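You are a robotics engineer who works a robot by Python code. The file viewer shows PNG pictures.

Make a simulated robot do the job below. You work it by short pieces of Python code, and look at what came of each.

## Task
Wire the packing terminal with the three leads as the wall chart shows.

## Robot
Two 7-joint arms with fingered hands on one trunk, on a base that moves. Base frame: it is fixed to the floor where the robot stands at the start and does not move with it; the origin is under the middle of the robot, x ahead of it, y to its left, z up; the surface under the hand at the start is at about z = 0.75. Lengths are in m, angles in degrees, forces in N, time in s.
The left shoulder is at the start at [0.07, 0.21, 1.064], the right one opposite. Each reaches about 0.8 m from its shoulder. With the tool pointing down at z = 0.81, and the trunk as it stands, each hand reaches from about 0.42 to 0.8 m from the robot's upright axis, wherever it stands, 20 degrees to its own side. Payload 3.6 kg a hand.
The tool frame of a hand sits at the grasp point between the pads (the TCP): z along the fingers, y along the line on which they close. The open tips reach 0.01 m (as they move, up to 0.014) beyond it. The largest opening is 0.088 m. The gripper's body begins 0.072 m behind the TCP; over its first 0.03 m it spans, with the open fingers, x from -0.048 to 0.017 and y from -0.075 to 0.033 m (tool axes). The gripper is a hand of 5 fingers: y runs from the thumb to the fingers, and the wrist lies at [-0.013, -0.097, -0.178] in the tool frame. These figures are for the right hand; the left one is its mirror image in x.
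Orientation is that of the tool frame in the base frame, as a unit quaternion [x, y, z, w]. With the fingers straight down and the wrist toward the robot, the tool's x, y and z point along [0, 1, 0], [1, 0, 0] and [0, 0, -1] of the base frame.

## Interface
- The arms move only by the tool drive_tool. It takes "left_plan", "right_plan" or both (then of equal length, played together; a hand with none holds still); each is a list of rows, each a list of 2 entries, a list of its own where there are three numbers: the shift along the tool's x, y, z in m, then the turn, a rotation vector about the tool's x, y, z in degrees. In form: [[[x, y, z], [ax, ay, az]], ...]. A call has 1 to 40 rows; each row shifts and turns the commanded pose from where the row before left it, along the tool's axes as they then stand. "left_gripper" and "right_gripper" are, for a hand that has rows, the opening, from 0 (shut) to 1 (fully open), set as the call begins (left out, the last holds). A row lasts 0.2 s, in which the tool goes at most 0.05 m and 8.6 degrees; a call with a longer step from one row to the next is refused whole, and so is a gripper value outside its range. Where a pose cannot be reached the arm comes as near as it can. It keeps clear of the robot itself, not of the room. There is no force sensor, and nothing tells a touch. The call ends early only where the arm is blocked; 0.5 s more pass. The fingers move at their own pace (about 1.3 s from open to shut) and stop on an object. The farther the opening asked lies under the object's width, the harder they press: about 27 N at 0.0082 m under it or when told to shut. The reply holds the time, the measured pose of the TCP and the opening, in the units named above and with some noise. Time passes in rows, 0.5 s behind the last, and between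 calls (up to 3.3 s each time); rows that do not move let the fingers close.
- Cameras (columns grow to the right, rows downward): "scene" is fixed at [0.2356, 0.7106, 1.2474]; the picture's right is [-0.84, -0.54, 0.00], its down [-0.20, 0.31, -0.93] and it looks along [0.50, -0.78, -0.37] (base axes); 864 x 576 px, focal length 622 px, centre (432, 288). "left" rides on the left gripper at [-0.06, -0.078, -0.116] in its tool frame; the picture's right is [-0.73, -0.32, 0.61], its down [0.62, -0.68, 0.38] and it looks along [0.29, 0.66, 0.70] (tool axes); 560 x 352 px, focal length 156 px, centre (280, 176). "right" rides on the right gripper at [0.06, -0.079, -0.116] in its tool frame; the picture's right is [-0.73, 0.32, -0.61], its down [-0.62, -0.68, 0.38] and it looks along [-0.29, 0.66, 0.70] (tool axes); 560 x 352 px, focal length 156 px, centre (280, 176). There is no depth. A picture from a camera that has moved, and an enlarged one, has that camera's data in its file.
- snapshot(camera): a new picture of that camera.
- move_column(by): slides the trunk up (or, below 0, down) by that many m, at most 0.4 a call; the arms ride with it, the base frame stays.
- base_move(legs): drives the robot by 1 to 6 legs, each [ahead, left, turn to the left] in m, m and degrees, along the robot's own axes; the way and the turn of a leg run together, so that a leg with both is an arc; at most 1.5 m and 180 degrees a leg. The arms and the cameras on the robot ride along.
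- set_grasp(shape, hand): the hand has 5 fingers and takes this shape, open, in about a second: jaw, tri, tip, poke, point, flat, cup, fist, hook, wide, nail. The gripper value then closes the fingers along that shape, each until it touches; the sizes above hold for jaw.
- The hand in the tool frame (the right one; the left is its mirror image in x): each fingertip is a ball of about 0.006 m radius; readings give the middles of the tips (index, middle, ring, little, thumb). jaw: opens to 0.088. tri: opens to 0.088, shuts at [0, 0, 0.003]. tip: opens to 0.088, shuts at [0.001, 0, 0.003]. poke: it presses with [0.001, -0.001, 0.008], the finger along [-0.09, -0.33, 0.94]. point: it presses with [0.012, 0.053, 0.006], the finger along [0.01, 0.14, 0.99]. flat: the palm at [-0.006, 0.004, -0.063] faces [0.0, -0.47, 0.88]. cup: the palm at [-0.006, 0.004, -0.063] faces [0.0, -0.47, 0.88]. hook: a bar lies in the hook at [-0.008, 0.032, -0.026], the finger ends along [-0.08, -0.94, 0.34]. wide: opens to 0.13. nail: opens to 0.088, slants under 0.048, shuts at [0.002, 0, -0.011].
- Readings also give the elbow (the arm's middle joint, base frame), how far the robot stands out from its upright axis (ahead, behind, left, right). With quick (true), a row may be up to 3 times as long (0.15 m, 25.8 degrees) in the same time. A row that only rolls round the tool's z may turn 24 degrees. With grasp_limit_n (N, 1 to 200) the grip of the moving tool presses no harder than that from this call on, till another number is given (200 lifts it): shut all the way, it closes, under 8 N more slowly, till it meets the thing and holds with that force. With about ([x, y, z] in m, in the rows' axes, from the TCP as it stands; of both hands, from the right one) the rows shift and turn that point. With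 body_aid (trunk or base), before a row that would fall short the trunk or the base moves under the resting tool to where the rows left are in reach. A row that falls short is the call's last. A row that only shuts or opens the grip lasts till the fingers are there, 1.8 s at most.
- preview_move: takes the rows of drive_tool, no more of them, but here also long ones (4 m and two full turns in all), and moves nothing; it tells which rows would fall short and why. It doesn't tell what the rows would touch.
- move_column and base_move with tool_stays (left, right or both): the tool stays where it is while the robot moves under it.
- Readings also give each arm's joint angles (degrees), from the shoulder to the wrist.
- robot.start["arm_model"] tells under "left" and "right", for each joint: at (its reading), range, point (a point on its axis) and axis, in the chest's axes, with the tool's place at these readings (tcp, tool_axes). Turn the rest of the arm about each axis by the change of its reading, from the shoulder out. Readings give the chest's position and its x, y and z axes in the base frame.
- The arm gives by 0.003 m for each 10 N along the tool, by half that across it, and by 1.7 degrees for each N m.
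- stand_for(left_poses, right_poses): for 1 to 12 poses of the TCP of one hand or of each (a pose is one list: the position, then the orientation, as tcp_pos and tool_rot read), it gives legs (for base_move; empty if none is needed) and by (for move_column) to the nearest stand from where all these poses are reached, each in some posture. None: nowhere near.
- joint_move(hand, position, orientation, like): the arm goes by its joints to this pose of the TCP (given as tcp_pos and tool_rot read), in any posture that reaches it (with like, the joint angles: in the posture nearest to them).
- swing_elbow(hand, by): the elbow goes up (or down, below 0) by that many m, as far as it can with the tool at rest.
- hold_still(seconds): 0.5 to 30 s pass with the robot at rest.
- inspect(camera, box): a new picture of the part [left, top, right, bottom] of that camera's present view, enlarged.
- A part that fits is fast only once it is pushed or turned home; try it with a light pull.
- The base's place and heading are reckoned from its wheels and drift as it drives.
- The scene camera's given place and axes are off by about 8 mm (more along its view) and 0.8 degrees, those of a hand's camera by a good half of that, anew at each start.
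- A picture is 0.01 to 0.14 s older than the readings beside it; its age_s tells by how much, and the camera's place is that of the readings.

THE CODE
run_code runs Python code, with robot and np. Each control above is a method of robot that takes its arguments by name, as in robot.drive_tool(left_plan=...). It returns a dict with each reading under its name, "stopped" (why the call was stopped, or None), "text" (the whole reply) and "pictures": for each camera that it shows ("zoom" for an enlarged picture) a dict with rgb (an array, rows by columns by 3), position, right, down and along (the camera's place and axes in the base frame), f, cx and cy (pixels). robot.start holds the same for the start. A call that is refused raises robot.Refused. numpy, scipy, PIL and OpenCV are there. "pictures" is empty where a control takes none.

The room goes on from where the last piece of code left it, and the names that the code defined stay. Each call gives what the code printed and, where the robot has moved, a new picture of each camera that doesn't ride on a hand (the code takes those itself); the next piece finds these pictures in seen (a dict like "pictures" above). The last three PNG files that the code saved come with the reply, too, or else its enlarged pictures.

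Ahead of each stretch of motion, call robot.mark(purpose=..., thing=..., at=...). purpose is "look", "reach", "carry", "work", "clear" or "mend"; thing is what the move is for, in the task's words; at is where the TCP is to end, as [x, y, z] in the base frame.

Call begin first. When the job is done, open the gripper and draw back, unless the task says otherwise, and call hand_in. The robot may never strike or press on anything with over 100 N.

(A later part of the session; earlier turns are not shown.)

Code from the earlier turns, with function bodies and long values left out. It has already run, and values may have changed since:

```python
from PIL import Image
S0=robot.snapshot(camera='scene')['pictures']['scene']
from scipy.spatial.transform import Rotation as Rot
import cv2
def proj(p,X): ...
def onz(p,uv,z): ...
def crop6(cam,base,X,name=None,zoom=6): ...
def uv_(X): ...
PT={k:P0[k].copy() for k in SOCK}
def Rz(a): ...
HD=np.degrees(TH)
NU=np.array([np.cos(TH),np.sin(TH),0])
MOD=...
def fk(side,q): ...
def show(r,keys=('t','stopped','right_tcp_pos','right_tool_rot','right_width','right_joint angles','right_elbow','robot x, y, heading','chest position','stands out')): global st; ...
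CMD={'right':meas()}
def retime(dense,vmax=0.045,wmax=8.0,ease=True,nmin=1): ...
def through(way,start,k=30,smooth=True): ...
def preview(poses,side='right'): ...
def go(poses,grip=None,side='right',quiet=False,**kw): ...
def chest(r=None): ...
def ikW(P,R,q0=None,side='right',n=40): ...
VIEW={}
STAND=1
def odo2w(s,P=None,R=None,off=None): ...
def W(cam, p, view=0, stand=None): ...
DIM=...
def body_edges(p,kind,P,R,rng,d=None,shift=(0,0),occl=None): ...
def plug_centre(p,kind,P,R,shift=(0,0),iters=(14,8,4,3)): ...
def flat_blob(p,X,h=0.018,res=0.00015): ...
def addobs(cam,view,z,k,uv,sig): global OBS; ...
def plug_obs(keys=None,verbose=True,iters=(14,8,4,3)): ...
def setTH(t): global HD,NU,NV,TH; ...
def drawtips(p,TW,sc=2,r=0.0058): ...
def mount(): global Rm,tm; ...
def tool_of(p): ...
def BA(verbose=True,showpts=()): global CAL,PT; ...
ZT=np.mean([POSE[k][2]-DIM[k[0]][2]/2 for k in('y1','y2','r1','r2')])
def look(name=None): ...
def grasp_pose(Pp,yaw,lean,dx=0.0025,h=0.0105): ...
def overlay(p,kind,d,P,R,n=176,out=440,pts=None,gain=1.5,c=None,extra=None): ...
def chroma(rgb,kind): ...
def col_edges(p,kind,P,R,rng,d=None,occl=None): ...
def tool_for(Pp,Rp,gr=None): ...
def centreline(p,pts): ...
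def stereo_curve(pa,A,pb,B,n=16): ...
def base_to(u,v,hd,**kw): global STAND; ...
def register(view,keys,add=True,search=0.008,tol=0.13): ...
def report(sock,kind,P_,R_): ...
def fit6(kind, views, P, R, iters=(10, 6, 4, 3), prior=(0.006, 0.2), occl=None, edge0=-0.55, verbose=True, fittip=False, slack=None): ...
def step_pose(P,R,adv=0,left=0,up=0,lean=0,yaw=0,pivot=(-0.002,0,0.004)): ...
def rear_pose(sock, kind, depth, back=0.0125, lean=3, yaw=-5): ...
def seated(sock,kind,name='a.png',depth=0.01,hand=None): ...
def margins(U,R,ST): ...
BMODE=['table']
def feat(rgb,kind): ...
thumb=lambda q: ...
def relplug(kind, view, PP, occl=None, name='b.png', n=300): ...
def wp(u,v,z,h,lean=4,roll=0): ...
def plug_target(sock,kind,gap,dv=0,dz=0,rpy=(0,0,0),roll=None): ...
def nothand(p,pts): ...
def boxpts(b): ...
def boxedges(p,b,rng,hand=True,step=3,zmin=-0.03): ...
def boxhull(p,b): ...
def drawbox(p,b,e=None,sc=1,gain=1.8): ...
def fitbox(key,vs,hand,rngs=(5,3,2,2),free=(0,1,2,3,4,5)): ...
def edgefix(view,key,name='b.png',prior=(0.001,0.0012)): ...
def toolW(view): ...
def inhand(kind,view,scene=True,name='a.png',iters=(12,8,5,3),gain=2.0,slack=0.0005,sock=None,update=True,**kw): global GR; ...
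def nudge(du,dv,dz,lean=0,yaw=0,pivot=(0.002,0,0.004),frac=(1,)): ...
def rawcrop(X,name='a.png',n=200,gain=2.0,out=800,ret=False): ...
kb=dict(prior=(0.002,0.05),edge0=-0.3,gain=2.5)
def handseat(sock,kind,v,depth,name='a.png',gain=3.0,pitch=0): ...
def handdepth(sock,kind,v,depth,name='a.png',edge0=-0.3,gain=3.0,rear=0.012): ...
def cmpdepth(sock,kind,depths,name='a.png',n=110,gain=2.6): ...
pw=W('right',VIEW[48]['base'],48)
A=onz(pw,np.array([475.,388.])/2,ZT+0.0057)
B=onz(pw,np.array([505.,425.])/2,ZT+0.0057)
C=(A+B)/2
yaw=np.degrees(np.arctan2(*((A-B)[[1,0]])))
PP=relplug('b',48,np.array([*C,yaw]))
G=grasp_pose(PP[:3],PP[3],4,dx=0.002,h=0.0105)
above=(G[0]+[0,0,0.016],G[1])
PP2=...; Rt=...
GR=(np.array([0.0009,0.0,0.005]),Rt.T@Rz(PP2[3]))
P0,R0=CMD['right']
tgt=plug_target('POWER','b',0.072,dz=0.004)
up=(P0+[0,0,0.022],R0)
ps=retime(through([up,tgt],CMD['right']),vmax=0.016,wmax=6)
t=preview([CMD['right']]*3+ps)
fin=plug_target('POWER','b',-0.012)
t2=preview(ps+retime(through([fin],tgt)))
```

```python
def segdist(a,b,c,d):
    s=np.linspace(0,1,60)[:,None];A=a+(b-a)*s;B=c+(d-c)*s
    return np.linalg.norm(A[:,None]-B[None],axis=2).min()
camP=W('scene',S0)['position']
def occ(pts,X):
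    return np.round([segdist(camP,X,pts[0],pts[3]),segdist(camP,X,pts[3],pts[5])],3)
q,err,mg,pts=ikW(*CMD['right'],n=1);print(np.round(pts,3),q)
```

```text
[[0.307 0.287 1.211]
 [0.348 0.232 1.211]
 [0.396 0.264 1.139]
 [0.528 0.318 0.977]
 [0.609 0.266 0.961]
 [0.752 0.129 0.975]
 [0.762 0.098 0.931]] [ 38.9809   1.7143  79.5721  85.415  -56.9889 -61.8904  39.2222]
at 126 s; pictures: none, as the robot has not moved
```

```python
def family(P,R,q0,dzc=0,side='right',steps=60):
    c,A=chest();c=c+[0,0,dzc];Pl,Rl=A.T@(P-c),A.T@R;lo,hi=MOD[side]['rg'].T
    def corr(q):
        for _ in range(25):
            p,T,pts,axs=fk(side,q);e=np.concatenate([Pl-p,0.3*cv2.Rodrigues(Rl@T.T)[0].ravel()]);J=np.vstack([np.cross(axs,p-pts).T,0.3*axs.T])
            dq=np.degrees(np.linalg.pinv(J)@e);q=q+dq*min(1,15/(np.abs(dq).max()+1e-9))
            if np.linalg.norm(e)<1e-5: break
        return q,J,pts@A.T+c,np.linalg.norm(e)
    q,J,pts,e=corr(np.array(q0,float));out=[(q,pts)]
    if e>1e-3: return []
    for sg in (1,-1):
        qq,JJ=q,J;prev=None;L=[]
        for i in range(steps):
            n=np.linalg.svd(JJ)[2][-1]
            n=n*sg*np.sign(n[2]) if prev is None else n*np.sign(n@prev);prev=n
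            qq,JJ,pts,e=corr(qq+n*8);L.append((qq,pts))
            if np.minimum(qq-lo,hi-qq).min()<-8: break
        out=out+L if sg==1 else L[::-1]+out
    return [(q,pts,np.minimum(q-lo,hi-q).min()) for q,pts in out]
print(MOD['right']['rg'].T)
fin=plug_target('POWER','b',0.001)
for dzc in (0,0.06):
    print('dzc',dzc)
    for q,pts,mg in family(*fin,st['right_joint angles'],dzc)[::2]:
        if mg>-3: print(np.round(q),round(mg),np.round(pts[3],3),occ(pts,PT['POWER']-NU*0.012))
```

```text
[[ -66.  -23. -147.    2. -164.  -81. -172.]
 [ 170.  147.  147.  144.  164.   81.  172.]]
dzc 0
[  86.   65. -143.   62.   76.  -55.  131.] 4 [0.623 0.098 1.178] [0.28  0.119]
[  80.   68. -130.   62.   70.  -59.  129.] 17 [0.616 0.086 1.168] [0.281 0.119]
[  72.   70. -118.   62.   65.  -62.  128.] 19 [0.609 0.078 1.158] [0.282 0.119]
[  64.   71. -105.   62.   61.  -64.  126.] 17 [0.603 0.071 1.149] [0.283 0.119]
[ 56.  71. -92.  62.  57. -67. 125.] 14 [0.597 0.066 1.139] [0.283 0.119]
[ 47.  71. -80.  62.  53. -69. 123.] 12 [0.591 0.062 1.129] [0.283 0.119]
[ 39.  70. -67.  62.  49. -72. 121.] 9 [0.585 0.059 1.118] [0.283 0.119]
[ 31.  69. -54.  62.  45. -74. 119.] 7 [0.579 0.057 1.106] [0.283 0.119]
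[ 24.  67. -42.  62.  39. -76. 116.] 5 [0.572 0.057 1.092] [0.283 0.119]
[ 18.  63. -30.  62.  33. -79. 112.] 2 [0.563 0.059 1.075] [0.281 0.119]
[ 14.  59. -18.  62.  26. -82. 108.] -1 [0.555 0.065 1.056] [0.272 0.119]
[ 12.  53.  -7.  62.  17. -84. 102.] -3 [0.547 0.075 1.036] [0.259 0.118]
[ 19.  30.  30.  62. -21. -83.  78.] -2 [0.532 0.16  0.975] [0.187 0.103]
[ 23.  25.  39.  62. -30. -80.  72.] 1 [0.535 0.187 0.971] [0.165 0.097]
[ 27.  21.  48.  62. -40. -76.  66.] 5 [0.541 0.215 0.972] [0.141 0.09 ]
[ 33.  17.  57.  62. -49. -72.  61.] 9 [0.549 0.241 0.978] [0.116 0.083]
[ 38.  14.  66.  62. -58. -66.  57.] 15 [0.56  0.265 0.99 ] [0.093 0.076]
[ 44.  12.  76.  62. -67. -61.  53.] 20 [0.572 0.284 1.006] [0.074 0.069]
[ 51.  11.  85.  62. -76. -54.  51.] 27 [0.584 0.299 1.025] [0.065 0.065]
[ 57.  11.  94.  62. -85. -48.  50.] 33 [0.597 0.309 1.047] [0.071 0.071]
[ 63.  12. 103.  62. -95. -42.  50.] 35 [0.61  0.313 1.07 ] [0.088 0.088]
[  68.   13.  112.   62. -106.  -36.   52.] 35 [0.621 0.312 1.093] [0.11 0.11]
[  73.   16.  119.   62. -118.  -31.   55.] 28 [0.63  0.307 1.113] [0.132 0.119]
[  77.   18.  126.   62. -130.  -27.   60.] 21 [0.637 0.3   1.13 ] [0.152 0.119]
[  80.   20.  131.   62. -142.  -24.   67.] 16 [0.643 0.291 1.144] [0.168 0.119]
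[  83.   23.  136.   62. -155.  -23.   75.] 9 [0.647 0.282 1.156] [0.182 0.119]
dzc 0.06
[  73.   54. -149.   48.   92.  -44.  129.] -2 [0.632 0.145 1.191] [0.282 0.119]
[  69.   57. -137.   48.   83.  -48.  128.] 10 [0.626 0.132 1.186] [0.286 0.119]
[  64.   59. -125.   48.   76.  -51.  128.] 22 [0.62  0.121 1.179] [0.289 0.119]
[  59.   61. -112.   48.   69.  -54.  126.] 27 [0.613 0.112 1.171] [0.29  0.119]
[ 52.  62. -99.  48.  63. -57. 125.] 24 [0.606 0.105 1.162] [0.289 0.119]
[ 46.  62. -86.  48.  56. -60. 123.] 21 [0.599 0.099 1.153] [0.288 0.119]
[ 39.  61. -73.  48.  50. -63. 121.] 18 [0.592 0.095 1.143] [0.285 0.119]
[ 33.  60. -61.  48.  44. -65. 118.] 16 [0.585 0.093 1.132] [0.281 0.119]
[ 28.  58. -48.  48.  37. -68. 115.] 13 [0.577 0.093 1.12 ] [0.276 0.119]
[ 23.  55. -35.  48.  30. -70. 111.] 11 [0.569 0.095 1.106] [0.269 0.119]
[ 20.  52. -23.  48.  22. -72. 107.] 9 [0.561 0.1   1.092] [0.26  0.119]
[ 18.  47. -12.  48.  13. -73. 103.] 8 [0.554 0.109 1.078] [0.249 0.119]
[ 17.  43.  -0.  48.   4. -74.  98.] 7 [0.548 0.121 1.065] [0.236 0.119]
[ 18.  38.  10.  48.  -6. -74.  93.] 7 [0.544 0.136 1.053] [0.221 0.118]
[ 20.  33.  21.  48. -15. -73.  87.] 8 [0.541 0.154 1.044] [0.204 0.116]
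[ 22.  29.  31.  48. -25. -71.  82.] 10 [0.542 0.174 1.039] [0.187 0.114]
[ 25.  25.  41.  48. -35. -68.  78.] 13 [0.544 0.194 1.037] [0.169 0.112]
[ 29.  22.  51.  48. -45. -65.  73.] 16 [0.549 0.214 1.038] [0.152 0.109]
[ 34.  19.  61.  48. -55. -61.  69.] 20 [0.556 0.233 1.044] [0.137 0.108]
[ 38.  17.  71.  48. -65. -56.  66.] 25 [0.565 0.249 1.053] [0.125 0.107]
[ 43.  16.  81.  48. -75. -52.  64.] 29 [0.575 0.262 1.065] [0.119 0.109]
[ 48.  15.  91.  48. -85. -47.  63.] 34 [0.586 0.271 1.079] [0.121 0.113]
[ 53.  16. 101.  48. -96. -42.  63.] 39 [0.596 0.276 1.094] [0.128 0.118]
[  58.   17.  110.   48. -107.  -37.   64.] 37 [0.606 0.278 1.11 ] [0.139 0.119]
[  62.   19.  118.   48. -119.  -33.   67.] 29 [0.615 0.276 1.124] [0.153 0.119]
[  65.   21.  126.   48. -131.  -30.   72.] 21 [0.622 0.272 1.137] [0.167 0.119]
[  68.   23.  133.   48. -144.  -28.   77.] 14 [0.628 0.266 1.149] [0.181 0.119]
[  70.   25.  139.   48. -157.  -26.   83.] 7 [0.633 0.259 1.158] [0.193 0.119]
at 126 s; pictures: none, as the robot has not moved
```

```python
GR=(np.array([0.0004,-0.0010,0.0066]),GR[1])
tgt=plug_target('POWER','b',0.014)
robot.mark(purpose='carry',thing='black plug to POWER',at=[float(x) for x in tgt[0]])
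r=show(robot.move_column(by=0.06,tool_stays='right'))
v,p=look()
ps=retime(through([tgt],CMD['right']),vmax=0.02)
t=preview(ps)
if 'every row' in t:
    r=go(ps)
    v,p=look()
    P_,R_=inhand('b',v,sock='POWER',**kb)
```

```text
t 128.1; stopped None; right_tcp_pos [0.7983, 0.0401, 0.7969]; right_tool_rot [0.993, 0.109, 0.035, -0.004]; right_width 0.0037; right_joint angles [35.2, 3.3, 81.5, 74.9, -57.6, -54.6, 47.2]; right_elbow [0.5192, 0.2994, 1.0228]; robot x, y, heading [0.1651, 0.3615, 36.2]; chest position [0.1691, 0.3616, 1.2703]; stands out [0.606, 0.267, 0.472, 0.669]; 
view 51 tool(room) uvz [ 0.7932 -0.131   0.7987] vs aim mm [-0.1 -0.2  0. ] deg [-0.02 -0.01 -0.05]
5 rows: every row is in reach
right fingertips at the last pose, as now bent (base frame): [[0.861, 0.044, 0.793], [0.846, 0.04, 0.793], [0.832, 0.043, 0.795], [0.819, 0.041, 0.804], [0.852, 0.063, 0.793]]
t 129.7; stopped None; right_width 0.0029; right_joint angles [39.8, 12.4, 77.3, 56.0, -66.4, -55.3, 59.9]; right_elbow [0.5531, 0.2682, 1.0471]; 
  tcp [0.8529 0.0514 0.7975] uvz [ 0.8426 -0.1415  0.7975] err mm (uvz) [-1.2  0.3 -0. ] deg [ 0.08 -0.04 -0.09]
view 52 tool(room) uvz [ 0.8482 -0.1315  0.7988] vs aim mm [-2.9  0.8  1.3] deg [ 0.15 -0.05 -0.17]
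fit [1.45 1.75 1.25] [ 1.5 -5.7 -1.4] tip [5.5 5.5] med 0.38 [(129, 19), (71, 0)] sd [0.3  0.46 0.28] [2.  0.7 0.5] slack uvz [ 0.42 -0.07  0.55]
in tool mm [ 1.89 -2.77  5.43] plug uvz [ 0.8504 -0.1288  0.7935] tip [ 0.8743 -0.1295  0.7959] roll,pitch,yaw [ 1.7 -5.7 -1.7]
tip - socket (u,v,z) mm [-15.57   1.88   4.92]
at 130 s; pictures: scene, a.png
```

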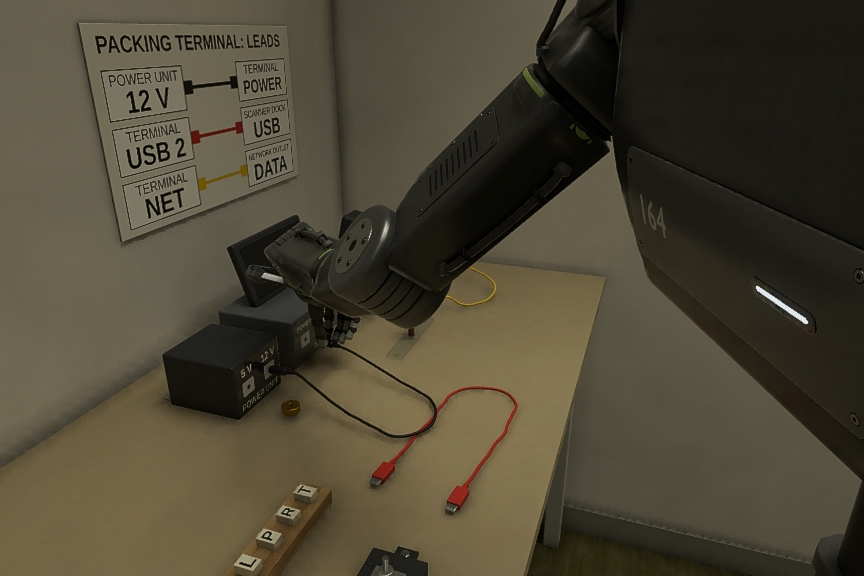

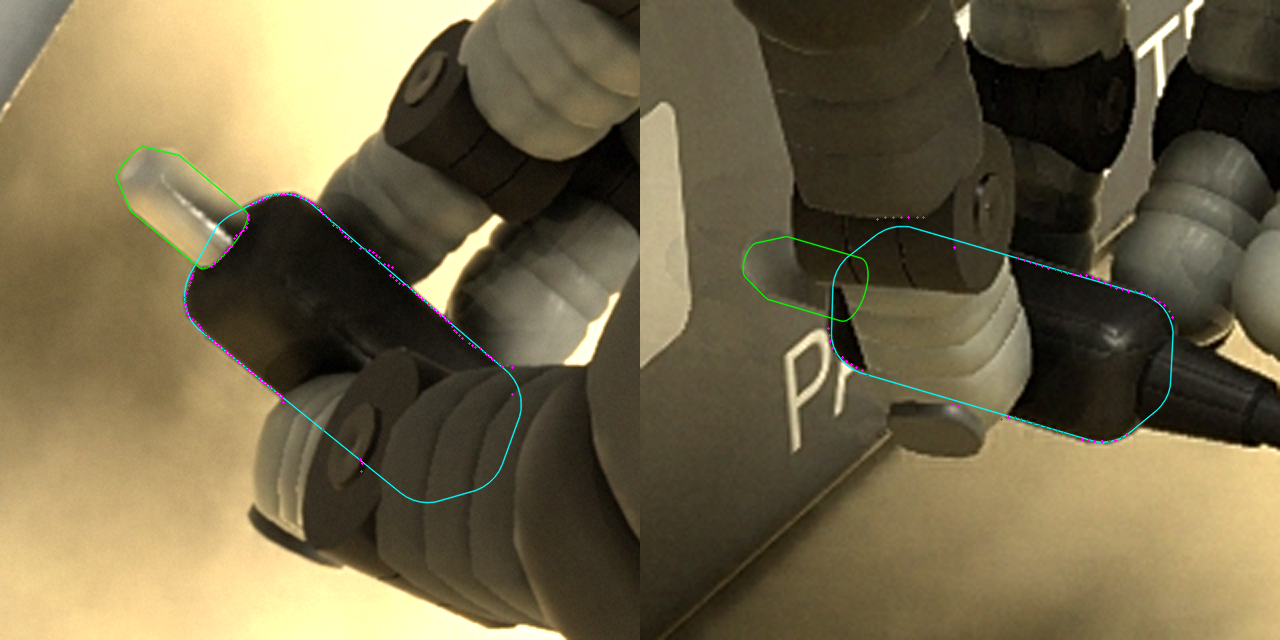

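```python
v,p=look()
P_,R_=inhand('b',v,sock='POWER',**kb)
print(st['t'])
T=[]
for vv in (50,51,52,v):
    b=VIEW[vv]['base']['rgb'];T.append(cv2.resize(np.clip(b[170:240,240:310]*2.5,0,255).astype(np.uint8),(420,420),interpolation=cv2.INTER_CUBIC))
Image.fromarray(np.hstack(T)).save('b.png')
```

```text
view 53 tool(room) uvz [ 0.8482 -0.1315  0.7988] vs aim mm [0. 0. 0.] deg [0. 0. 0.]
fit [ 0.16 -0.01  0.01] [ 0.7 -0.8  0.5] tip [5.5 5.5] med 0.36 [(132, 19), (74, 0)] sd [0.27 0.45 0.28] [2.  0.6 0.5] slack uvz [ 0.28 -0.15  0.36]
in tool mm [ 2.06 -2.75  5.41] plug uvz [ 0.8506 -0.1288  0.7935] tip [ 0.8744 -0.1293  0.7963] roll,pitch,yaw [ 2.3 -6.5 -1.2]
tip - socket (u,v,z) mm [-15.44   2.07   5.28]
129.7
at 130 s; pictures: a.png, b.png
```

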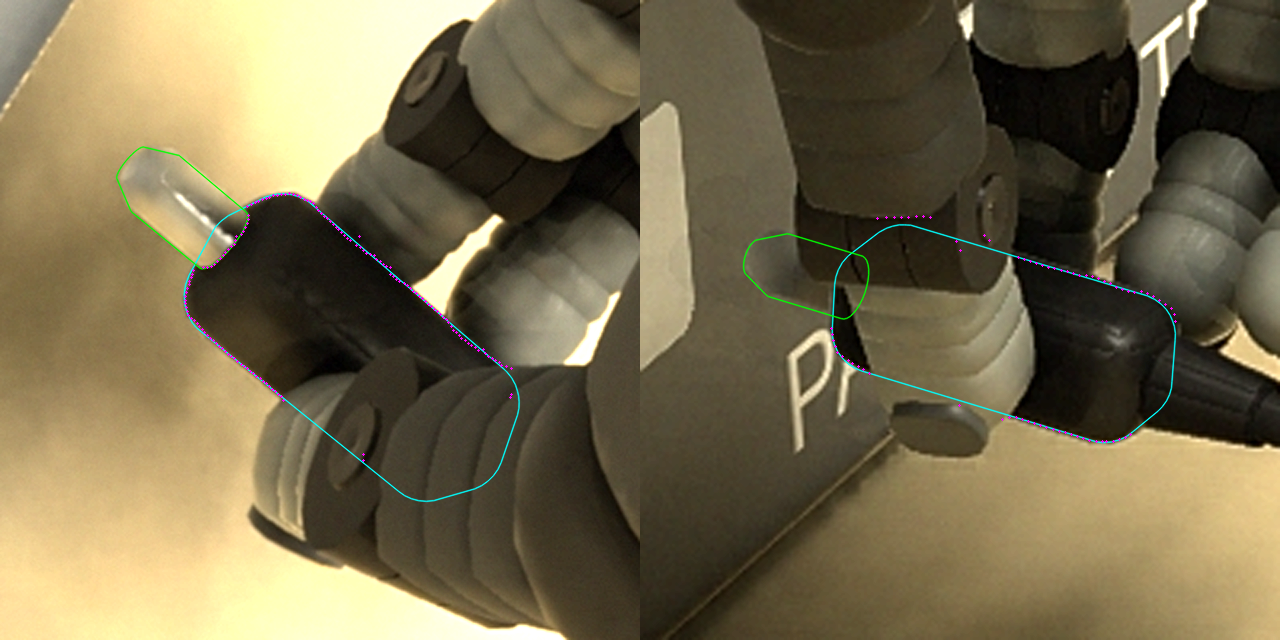

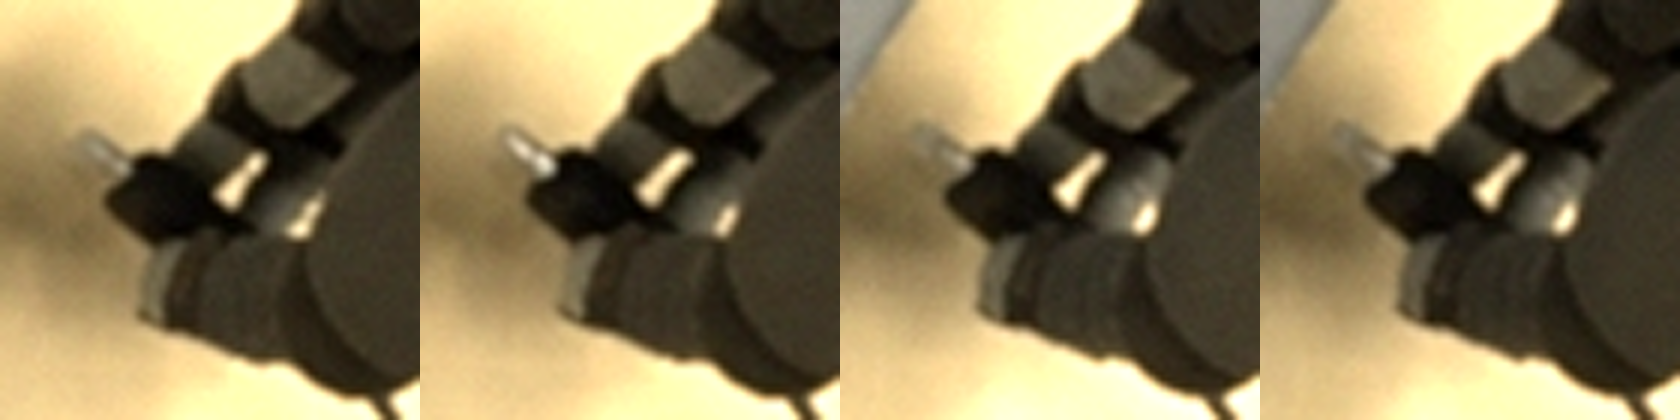

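```python
tgt=plug_target('POWER','b',0.002,dz=-0.0006,rpy=(0,0.5,0),roll=0)
print(uv_(odo2w(STAND,tgt[0])[0]))
robot.mark(purpose='work',thing='black plug into POWER',at=[float(x) for x in tgt[0]+NU*0.011])
ps=retime(through([tgt],CMD['right']),vmax=0.006,wmax=3,ease=False)
t=preview(ps)
if 'every row' in t:
    r=go(ps)
    v,p=look()
    P_,R_=inhand('b',v,sock='POWER',**kb)
    rawcrop(PT['POWER']-NU*0.01,'b.png',n=200,gain=2.2)
```

```text
[ 0.8622 -0.1341  0.7961]
3 rows: every row is in reach
right fingertips at the last pose, as now bent (base frame): [[0.875, 0.045, 0.789], [0.861, 0.041, 0.79], [0.847, 0.043, 0.795], [0.835, 0.041, 0.806], [0.866, 0.065, 0.791]]
t 131.8; stopped None; right_width 0.0033; right_joint angles [42.8, 21.2, 72.8, 37.6, -73.5, -59.0, 67.6]; right_elbow [0.5839, 0.2362, 1.0739]; 
  tcp [0.8685 0.0507 0.794 ] uvz [ 0.8577 -0.1457  0.794 ] err mm (uvz) [ 2.7 -2.1 -2.1] deg [-0.18 -0.12  0.32]
view 54 tool(room) uvz [ 0.8643 -0.1359  0.7937] vs aim mm [ 2.1 -1.8 -2.4] deg [-0.08 -0.14  0.25]
fit [-0.62  0.74  1.9 ] [-2.3 -0.7  2.1] tip [5.5 5.5] med 0.3 [(43, 0), (66, 0)] sd [0.47 0.75 0.42] [2.3 0.9 0.8] slack uvz [ 0.02  0.18 -0.19]
in tool mm [ 1.32 -3.43  3.53] plug uvz [ 0.8654 -0.1324  0.7901] tip [ 0.8893 -0.1315  0.7902] roll,pitch,yaw [-0.4 -0.4  2.3]
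tip - socket (u,v,z) mm [-0.53 -0.1  -0.75]
at 132 s; pictures: scene, a.png, b.png
```

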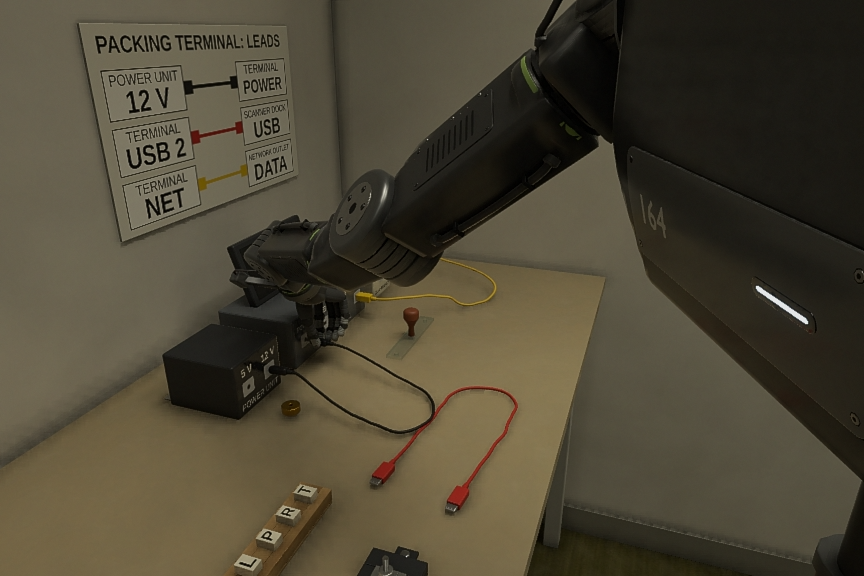

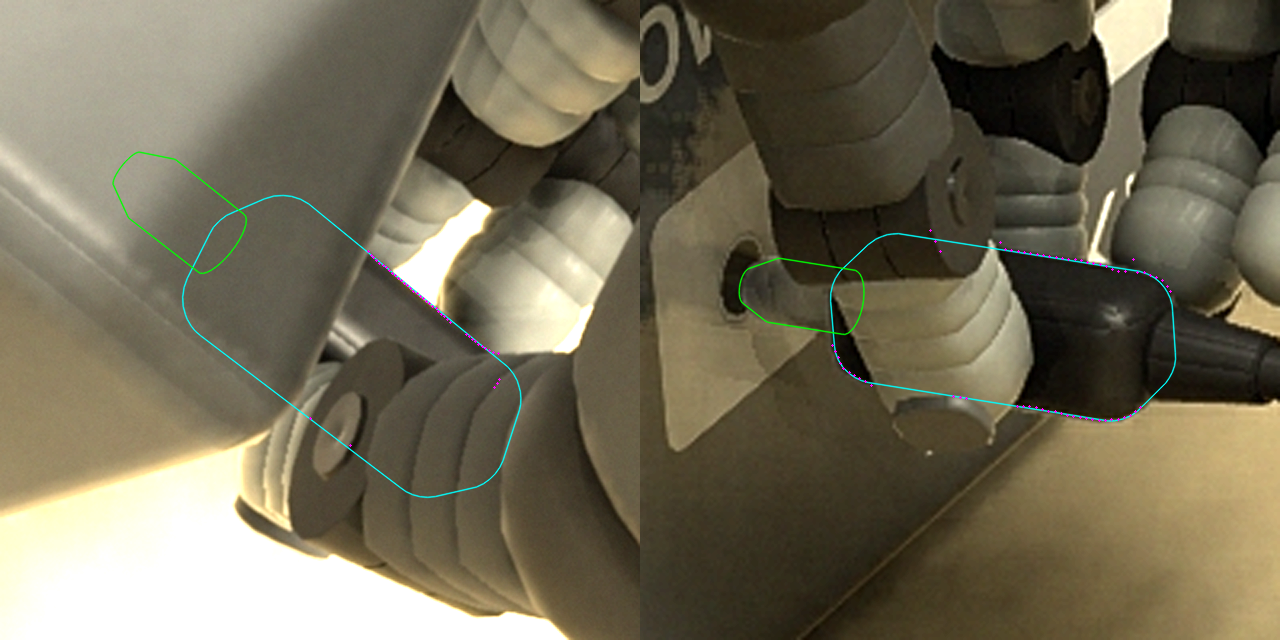

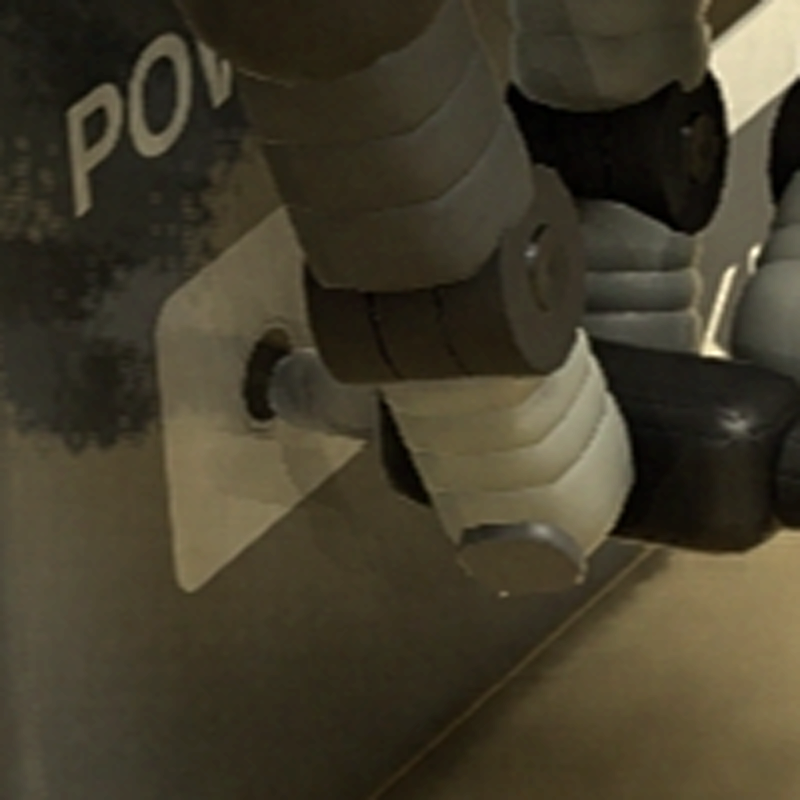

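```python
ps=nudge(0.0088,0.0005,0.0009,lean=1,frac=((0.05,1),(0.25,1),(0.5,1),(0.78,1),(1,1)))
t=preview(ps)
if 'every row' in t:
    r=go(ps);aim=CMD['right']
    v,p=look()
    d=seated('POWER','b',depth=0.007)
```

```text
5 rows: every row is in reach
right fingertips at the last pose, as now bent (base frame): [[0.884, 0.048, 0.789], [0.87, 0.043, 0.792], [0.856, 0.043, 0.796], [0.843, 0.043, 0.807], [0.874, 0.067, 0.792]]
t 133.4; stopped None; right_width 0.0028; right_joint angles [43.7, 23.1, 71.7, 33.2, -74.3, -58.4, 71.1]; right_elbow [0.5873, 0.2325, 1.0828]; 
  tcp [0.8769 0.0541 0.7943] uvz [ 0.8666 -0.1443  0.7943] err mm (uvz) [ 0.8  0.7 -0.2] deg [-0.26  0.2  -0.04]
view 55 tool(room) uvz [ 0.8734 -0.134   0.7958] vs aim mm [0.3 1.4 1.2] deg [-0.18  0.16 -0.11]
POWER depth mm 5.31 gap 4.19 pitch,yaw [-9.8 13.8] dz 0.16 med 0.49 74
at 133 s; pictures: scene, a.png
```

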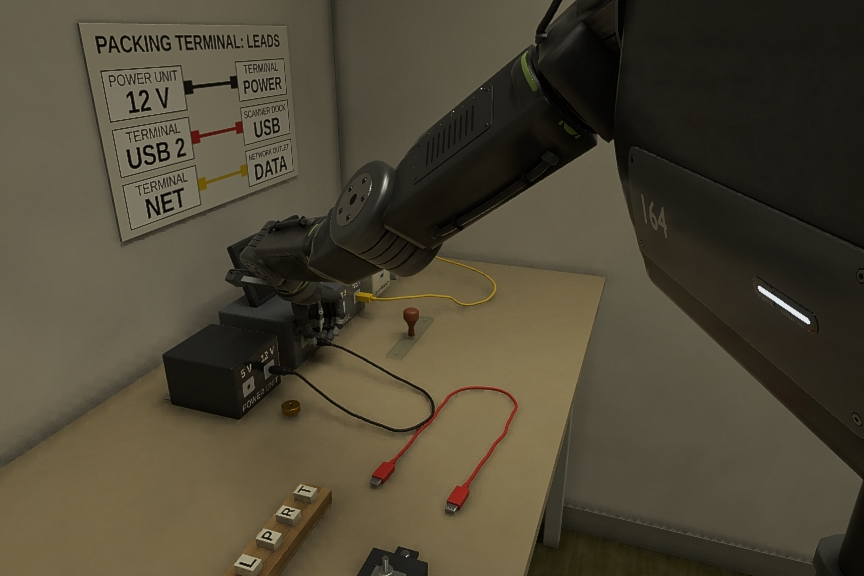

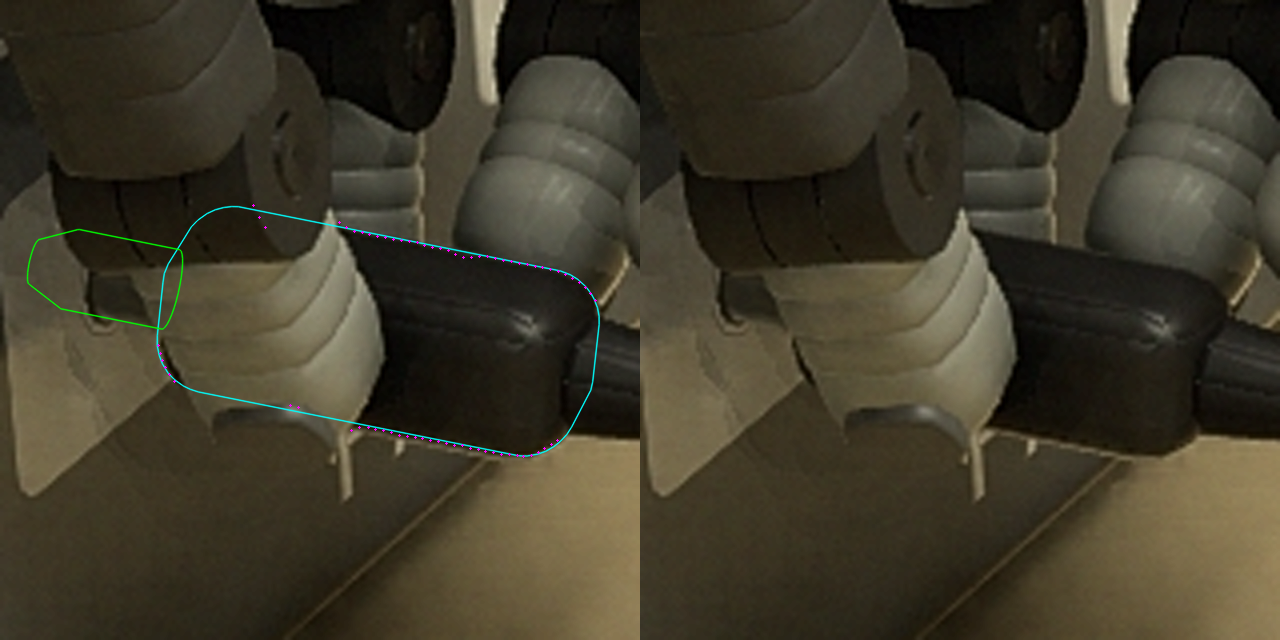

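```python
P1,R1=rear_pose('POWER','b',0.0055,back=0.011,lean=2,yaw=-5);P1=P1+[0,0,-0.0040]
print(uv_(odo2w(STAND,P1)[0]))
robot.mark(purpose='reach',thing='shoulders of the black plug in POWER',at=[float(x) for x in P1])
ps=[CMD['right']]*2+retime(through([(P1,R1)],CMD['right']),vmax=0.012,wmax=4)
t=preview(ps)
if 'every row' in t:
    r=go(ps,grip=0.24)
    v,p=look()
    handseat('POWER','b',v,0.0055,name='b.png',pitch=-8)
    d=seated('POWER','b',depth=0.0055)
```

```text
[ 0.8457 -0.1318  0.79  ]
6 rows: every row is in reach
right fingertips at the last pose, as now bent (base frame): [[0.856, 0.044, 0.785], [0.842, 0.04, 0.785], [0.828, 0.039, 0.788], [0.814, 0.043, 0.797], [0.847, 0.061, 0.786]]
t 136.0; stopped None; right_width 0.0231; right_joint angles [39.5, 14.2, 75.9, 51.0, -69.2, -57.4, 67.8]; right_elbow [0.562, 0.2587, 1.0519]; 
  tcp [0.8495 0.0521 0.7858] uvz [ 0.8395 -0.1401  0.7858] err mm (uvz) [ 1.   1.2 -4.2] deg [ 0.1  -0.17  0.25]
view 56 tool(room) uvz [ 0.8456 -0.1317  0.789 ] vs aim mm [-0.1  0.1 -1. ] deg [ 0.05 -0.13  0.33]
POWER depth mm 3.76 gap 5.74 pitch,yaw [-9.2 -0. ] dz 1.24 med 0.63 69
at 136 s; pictures: scene, b.png, a.png
```

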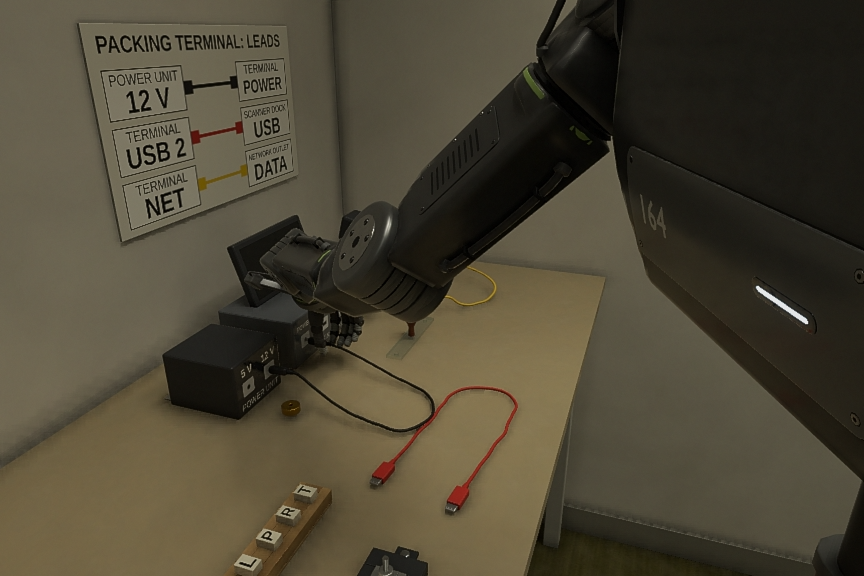

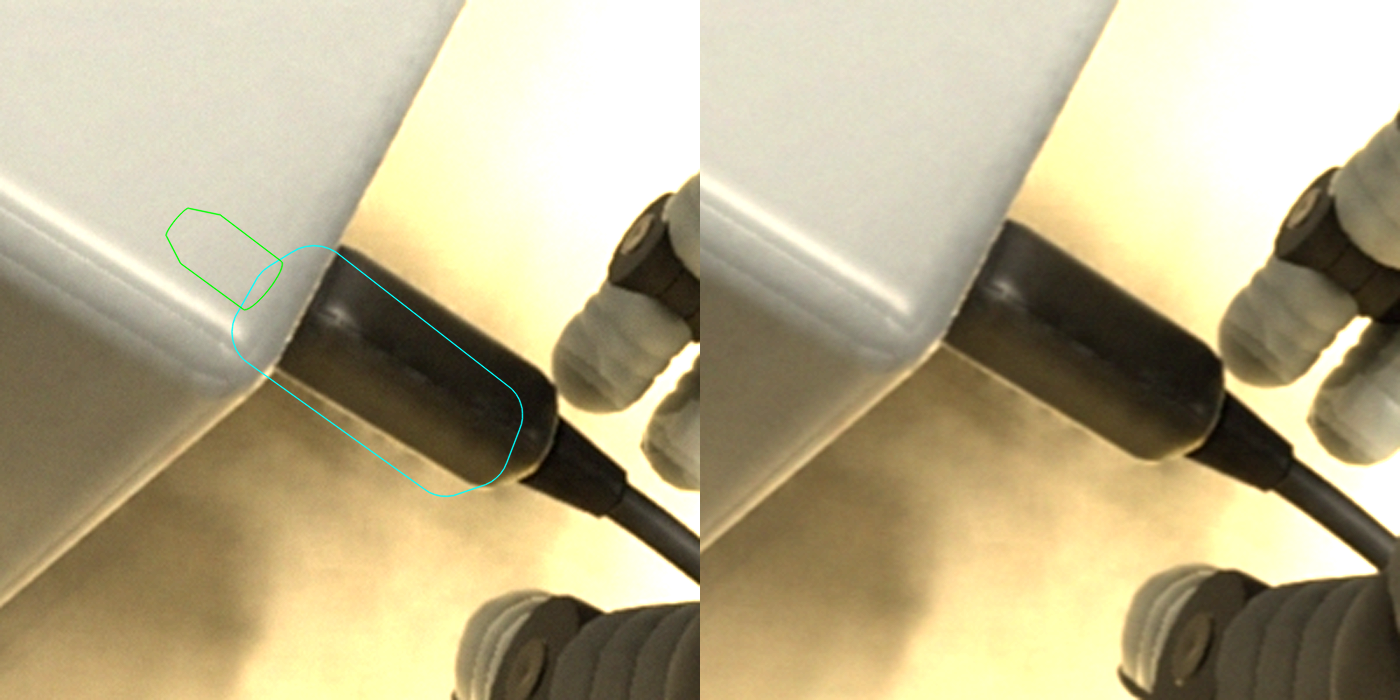

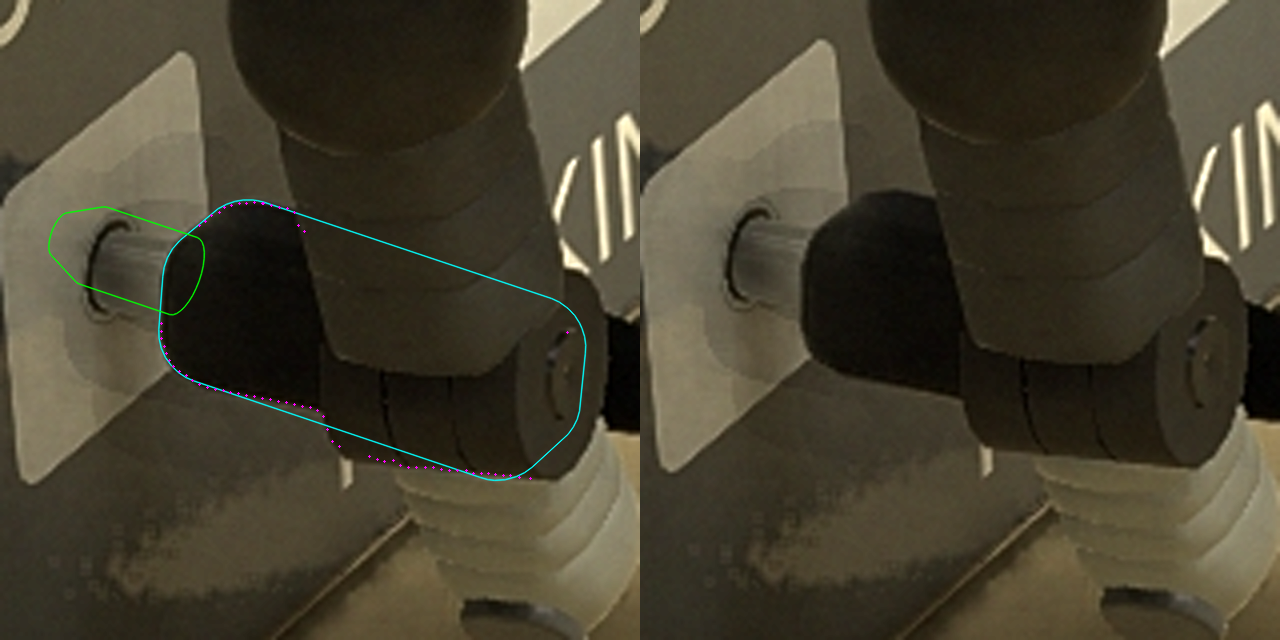

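```python
Pt,Rt=toolW(56)
Rp=Rz(HD);Pp=PT['POWER']+NU*(0.004-0.0095-0.0145)
z1=W('right',crop6('right',W('right',VIEW[56]['base'],56),Pp),56);z2=W('scene',crop6('scene',W('scene',S0),Pp))
c2=proj(z2,Pp)
occl=[lambda q:q[:,0]<proj(z1,Pp+NU*0.008)[0]-10, lambda q:q[:,0]>c2[0]-14]
P_,R_,data=fit6('b',[z1,z2],Pp,Rp,iters=(12,8,5,3),slack=0.0005,prior=(0.002,0.05),edge0=-0.3,occl=occl)
Image.fromarray(np.hstack([overlay(p,'b',DIM['b'],P_+(fit6.slack if i==0 else 0),R_,n=n,out=640,pts=e,gain=2.5) for i,((p,e),n) in enumerate(zip(data,(320,200)))])).save('a.png')
report('POWER','b',P_,R_);print(np.round(Rot.from_matrix(Rz(-HD)@R_).as_euler('xyz',degrees=True),1))
rear=P_-R_[:,0]*0.0145;print('rear',uv_(rear),'tcp',uv_(Pt),'relief in tool',np.round(Rt.T@(rear-R_[:,0]*0.007-Pt)*1000,1))
```

```text
fit [-0.13 -0.21 -0.83] [ 1.7 -1.8  1.7] tip [5.5 5.5] med 0.12 [(157, 0), (39, 0)] sd [0.29 0.4  0.27] [1.7 1.4 0.9] slack uvz [ 0.2  -0.47  0.89]
tip - socket (u,v,z) mm [ 3.85  0.49 -0.07]
[ 1.7 -1.8  1.7]
rear [ 0.8552 -0.132   0.7897] tcp [ 0.8456 -0.1317  0.789 ] relief in tool [ 2.7  0.3 -0.4]
at 136 s; pictures: a.png
```

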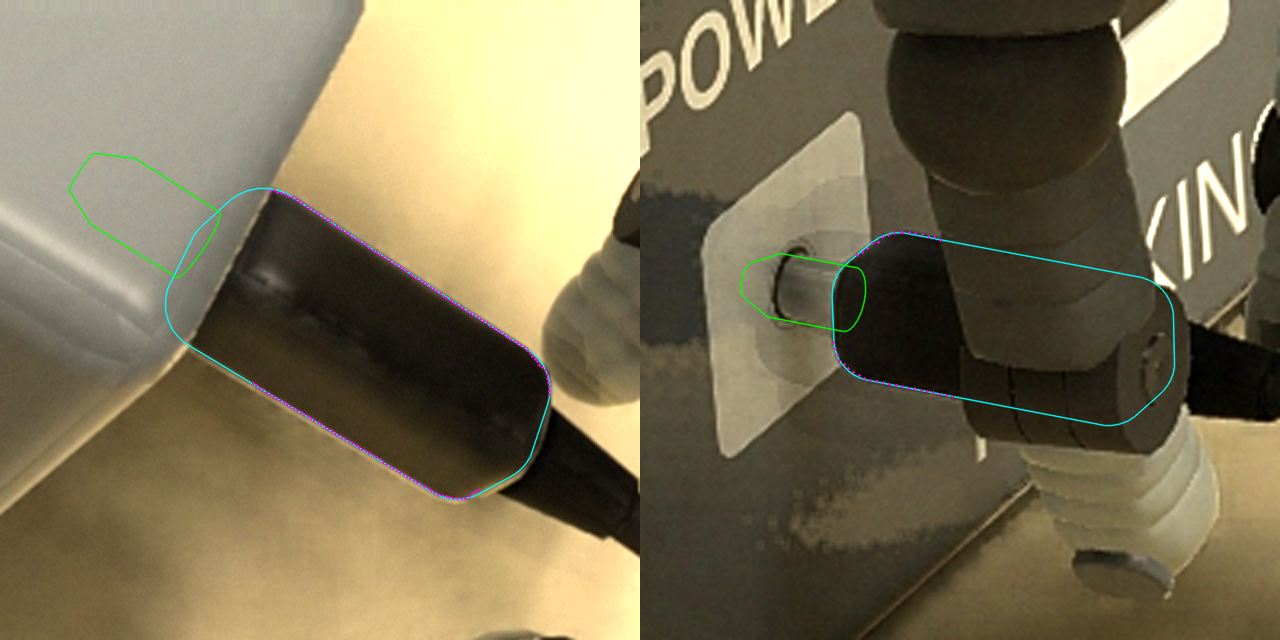

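```python
robot.mark(purpose='work',thing='black plug into POWER',at=[float(x) for x in CMD['right'][0]+NU*0.0102+[0,0,0.0045]])
r=go(nudge(-0.0008,0,0.0040),quiet=True)
v,p=look()
Pt,Rt=toolW(v);du=0.8560-uv_(Pt)[0];dz=0.7935-Pt[2];dv=-0.1315-uv_(Pt)[1];print(du,dv,dz)
if abs(Pt[2]-0.7928)<0.0017:
    ps=[CMD['right']]*3+nudge(du,dv,dz,frac=((0.15,0.6),(0.35,1),(0.58,1),(0.8,1),(1,1)))
    r=go(ps,grip=0.0);aim=CMD['right']
    v,p=look()
    handseat('POWER','b',v,0.0095,name='b.png')
    cmpdepth('POWER','b',[0.0095,0.0085])
```

```text
stopped None; 
  tcp [0.847  0.0511 0.7916] uvz [ 0.8368 -0.1405  0.7916] err mm (uvz) [-0.7  0.6 -1.4] deg [-0.08 -0.07 -0.31]
view 57 tool(room) uvz [ 0.8452 -0.1309  0.7926] vs aim mm [ 0.4  0.8 -0.3] deg [ 0.03  0.01 -0.26]
0.010811477656593071 -0.0005628039488075887 0.0008585062609364202
t 139.6; stopped None; right_width 0.0; right_joint angles [40.5, 15.8, 75.0, 48.2, -70.3, -58.3, 69.4]; right_elbow [0.5679, 0.2582, 1.0583]; 
  tcp [0.8551 0.0508 0.7946] uvz [ 0.8447 -0.1426  0.7946] err mm (uvz) [-4.1 -1.6  1.1] deg [-0.13  0.26 -0.05]
view 58 tool(room) uvz [ 0.851  -0.1317  0.7957] vs aim mm [-5.  -0.1  2.2] deg [-0.2   0.17 -0.07]
at 140 s; pictures: scene, b.png, a.png
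```

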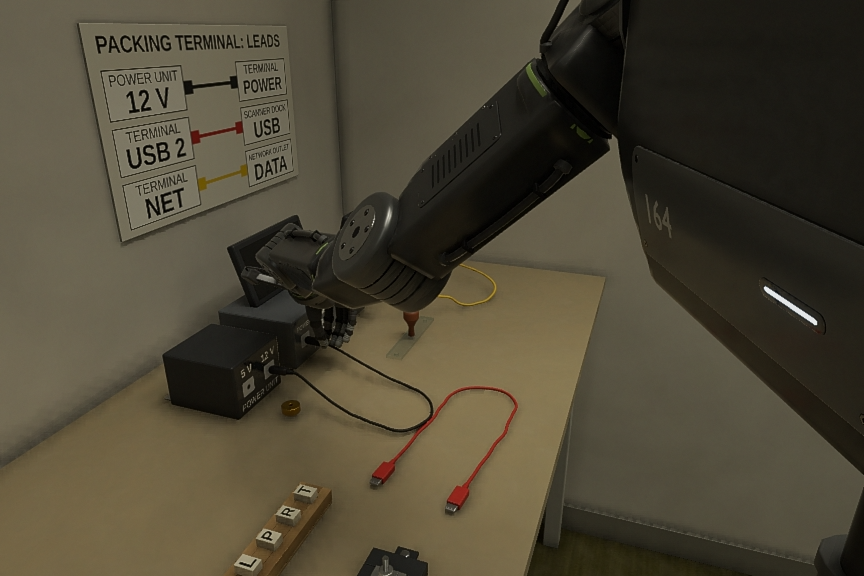

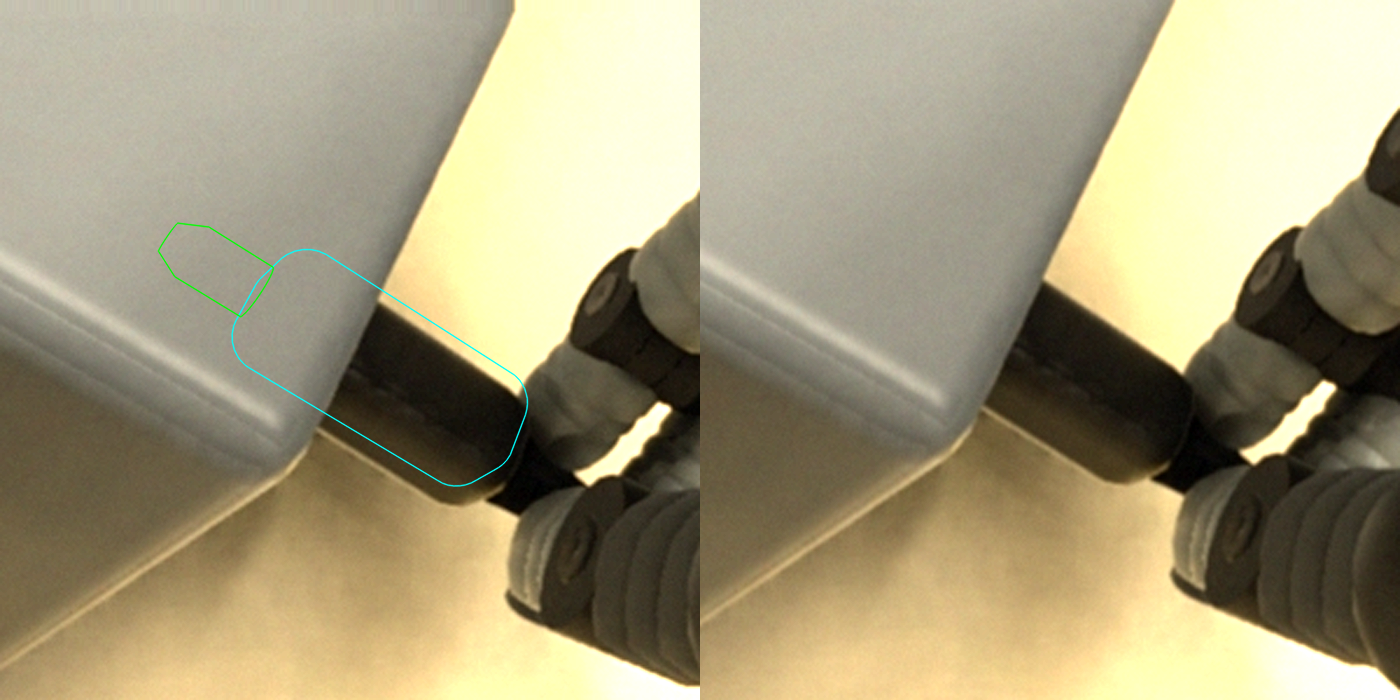

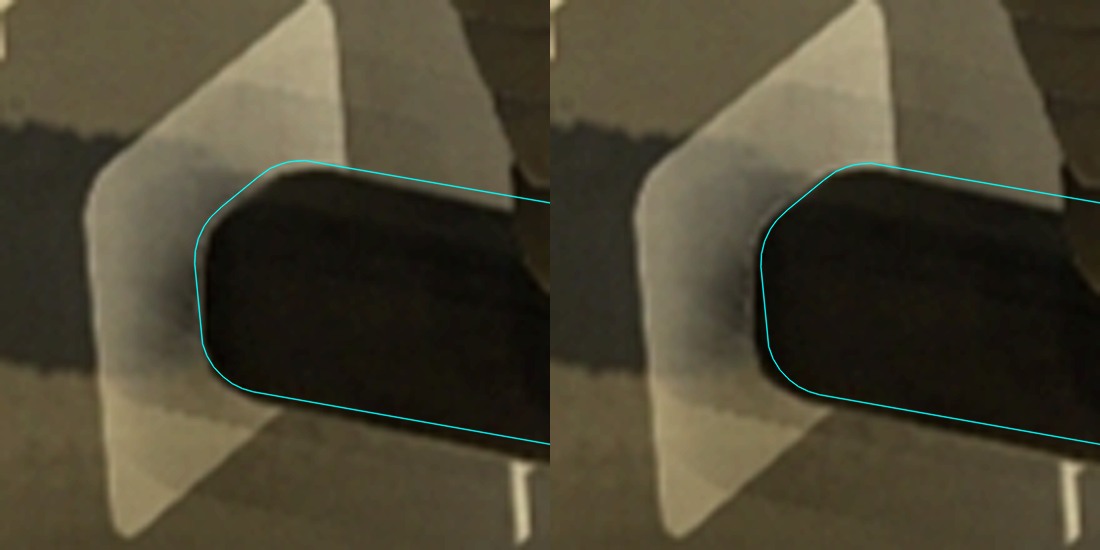

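```python
CMD['right']=aim
ps=nudge(-0.0078,0,0,frac=(0.5,0.85,1))
r=go(ps);aim=CMD['right']
v,p=look()
cmpdepth('POWER','b',[0.0095,0.0085])
CMD['right']=aim
```

```text
t 140.5; stopped None; right_width 0.0; right_joint angles [39.9, 14.4, 75.6, 51.4, -69.1, -58.1, 67.4]; right_elbow [0.5624, 0.2616, 1.0519]; 
  tcp [0.8538 0.0505 0.7938] uvz [ 0.8433 -0.1426  0.7938] err mm (uvz) [ 2.3 -1.7  0.3] deg [ 0.   -0.08 -0.05]
view 59 tool(room) uvz [ 0.8492 -0.1322  0.7947] vs aim mm [ 1.  -0.7  1.2] deg [-0.1  -0.17  0.07]
at 140 s; pictures: scene, a.png
```

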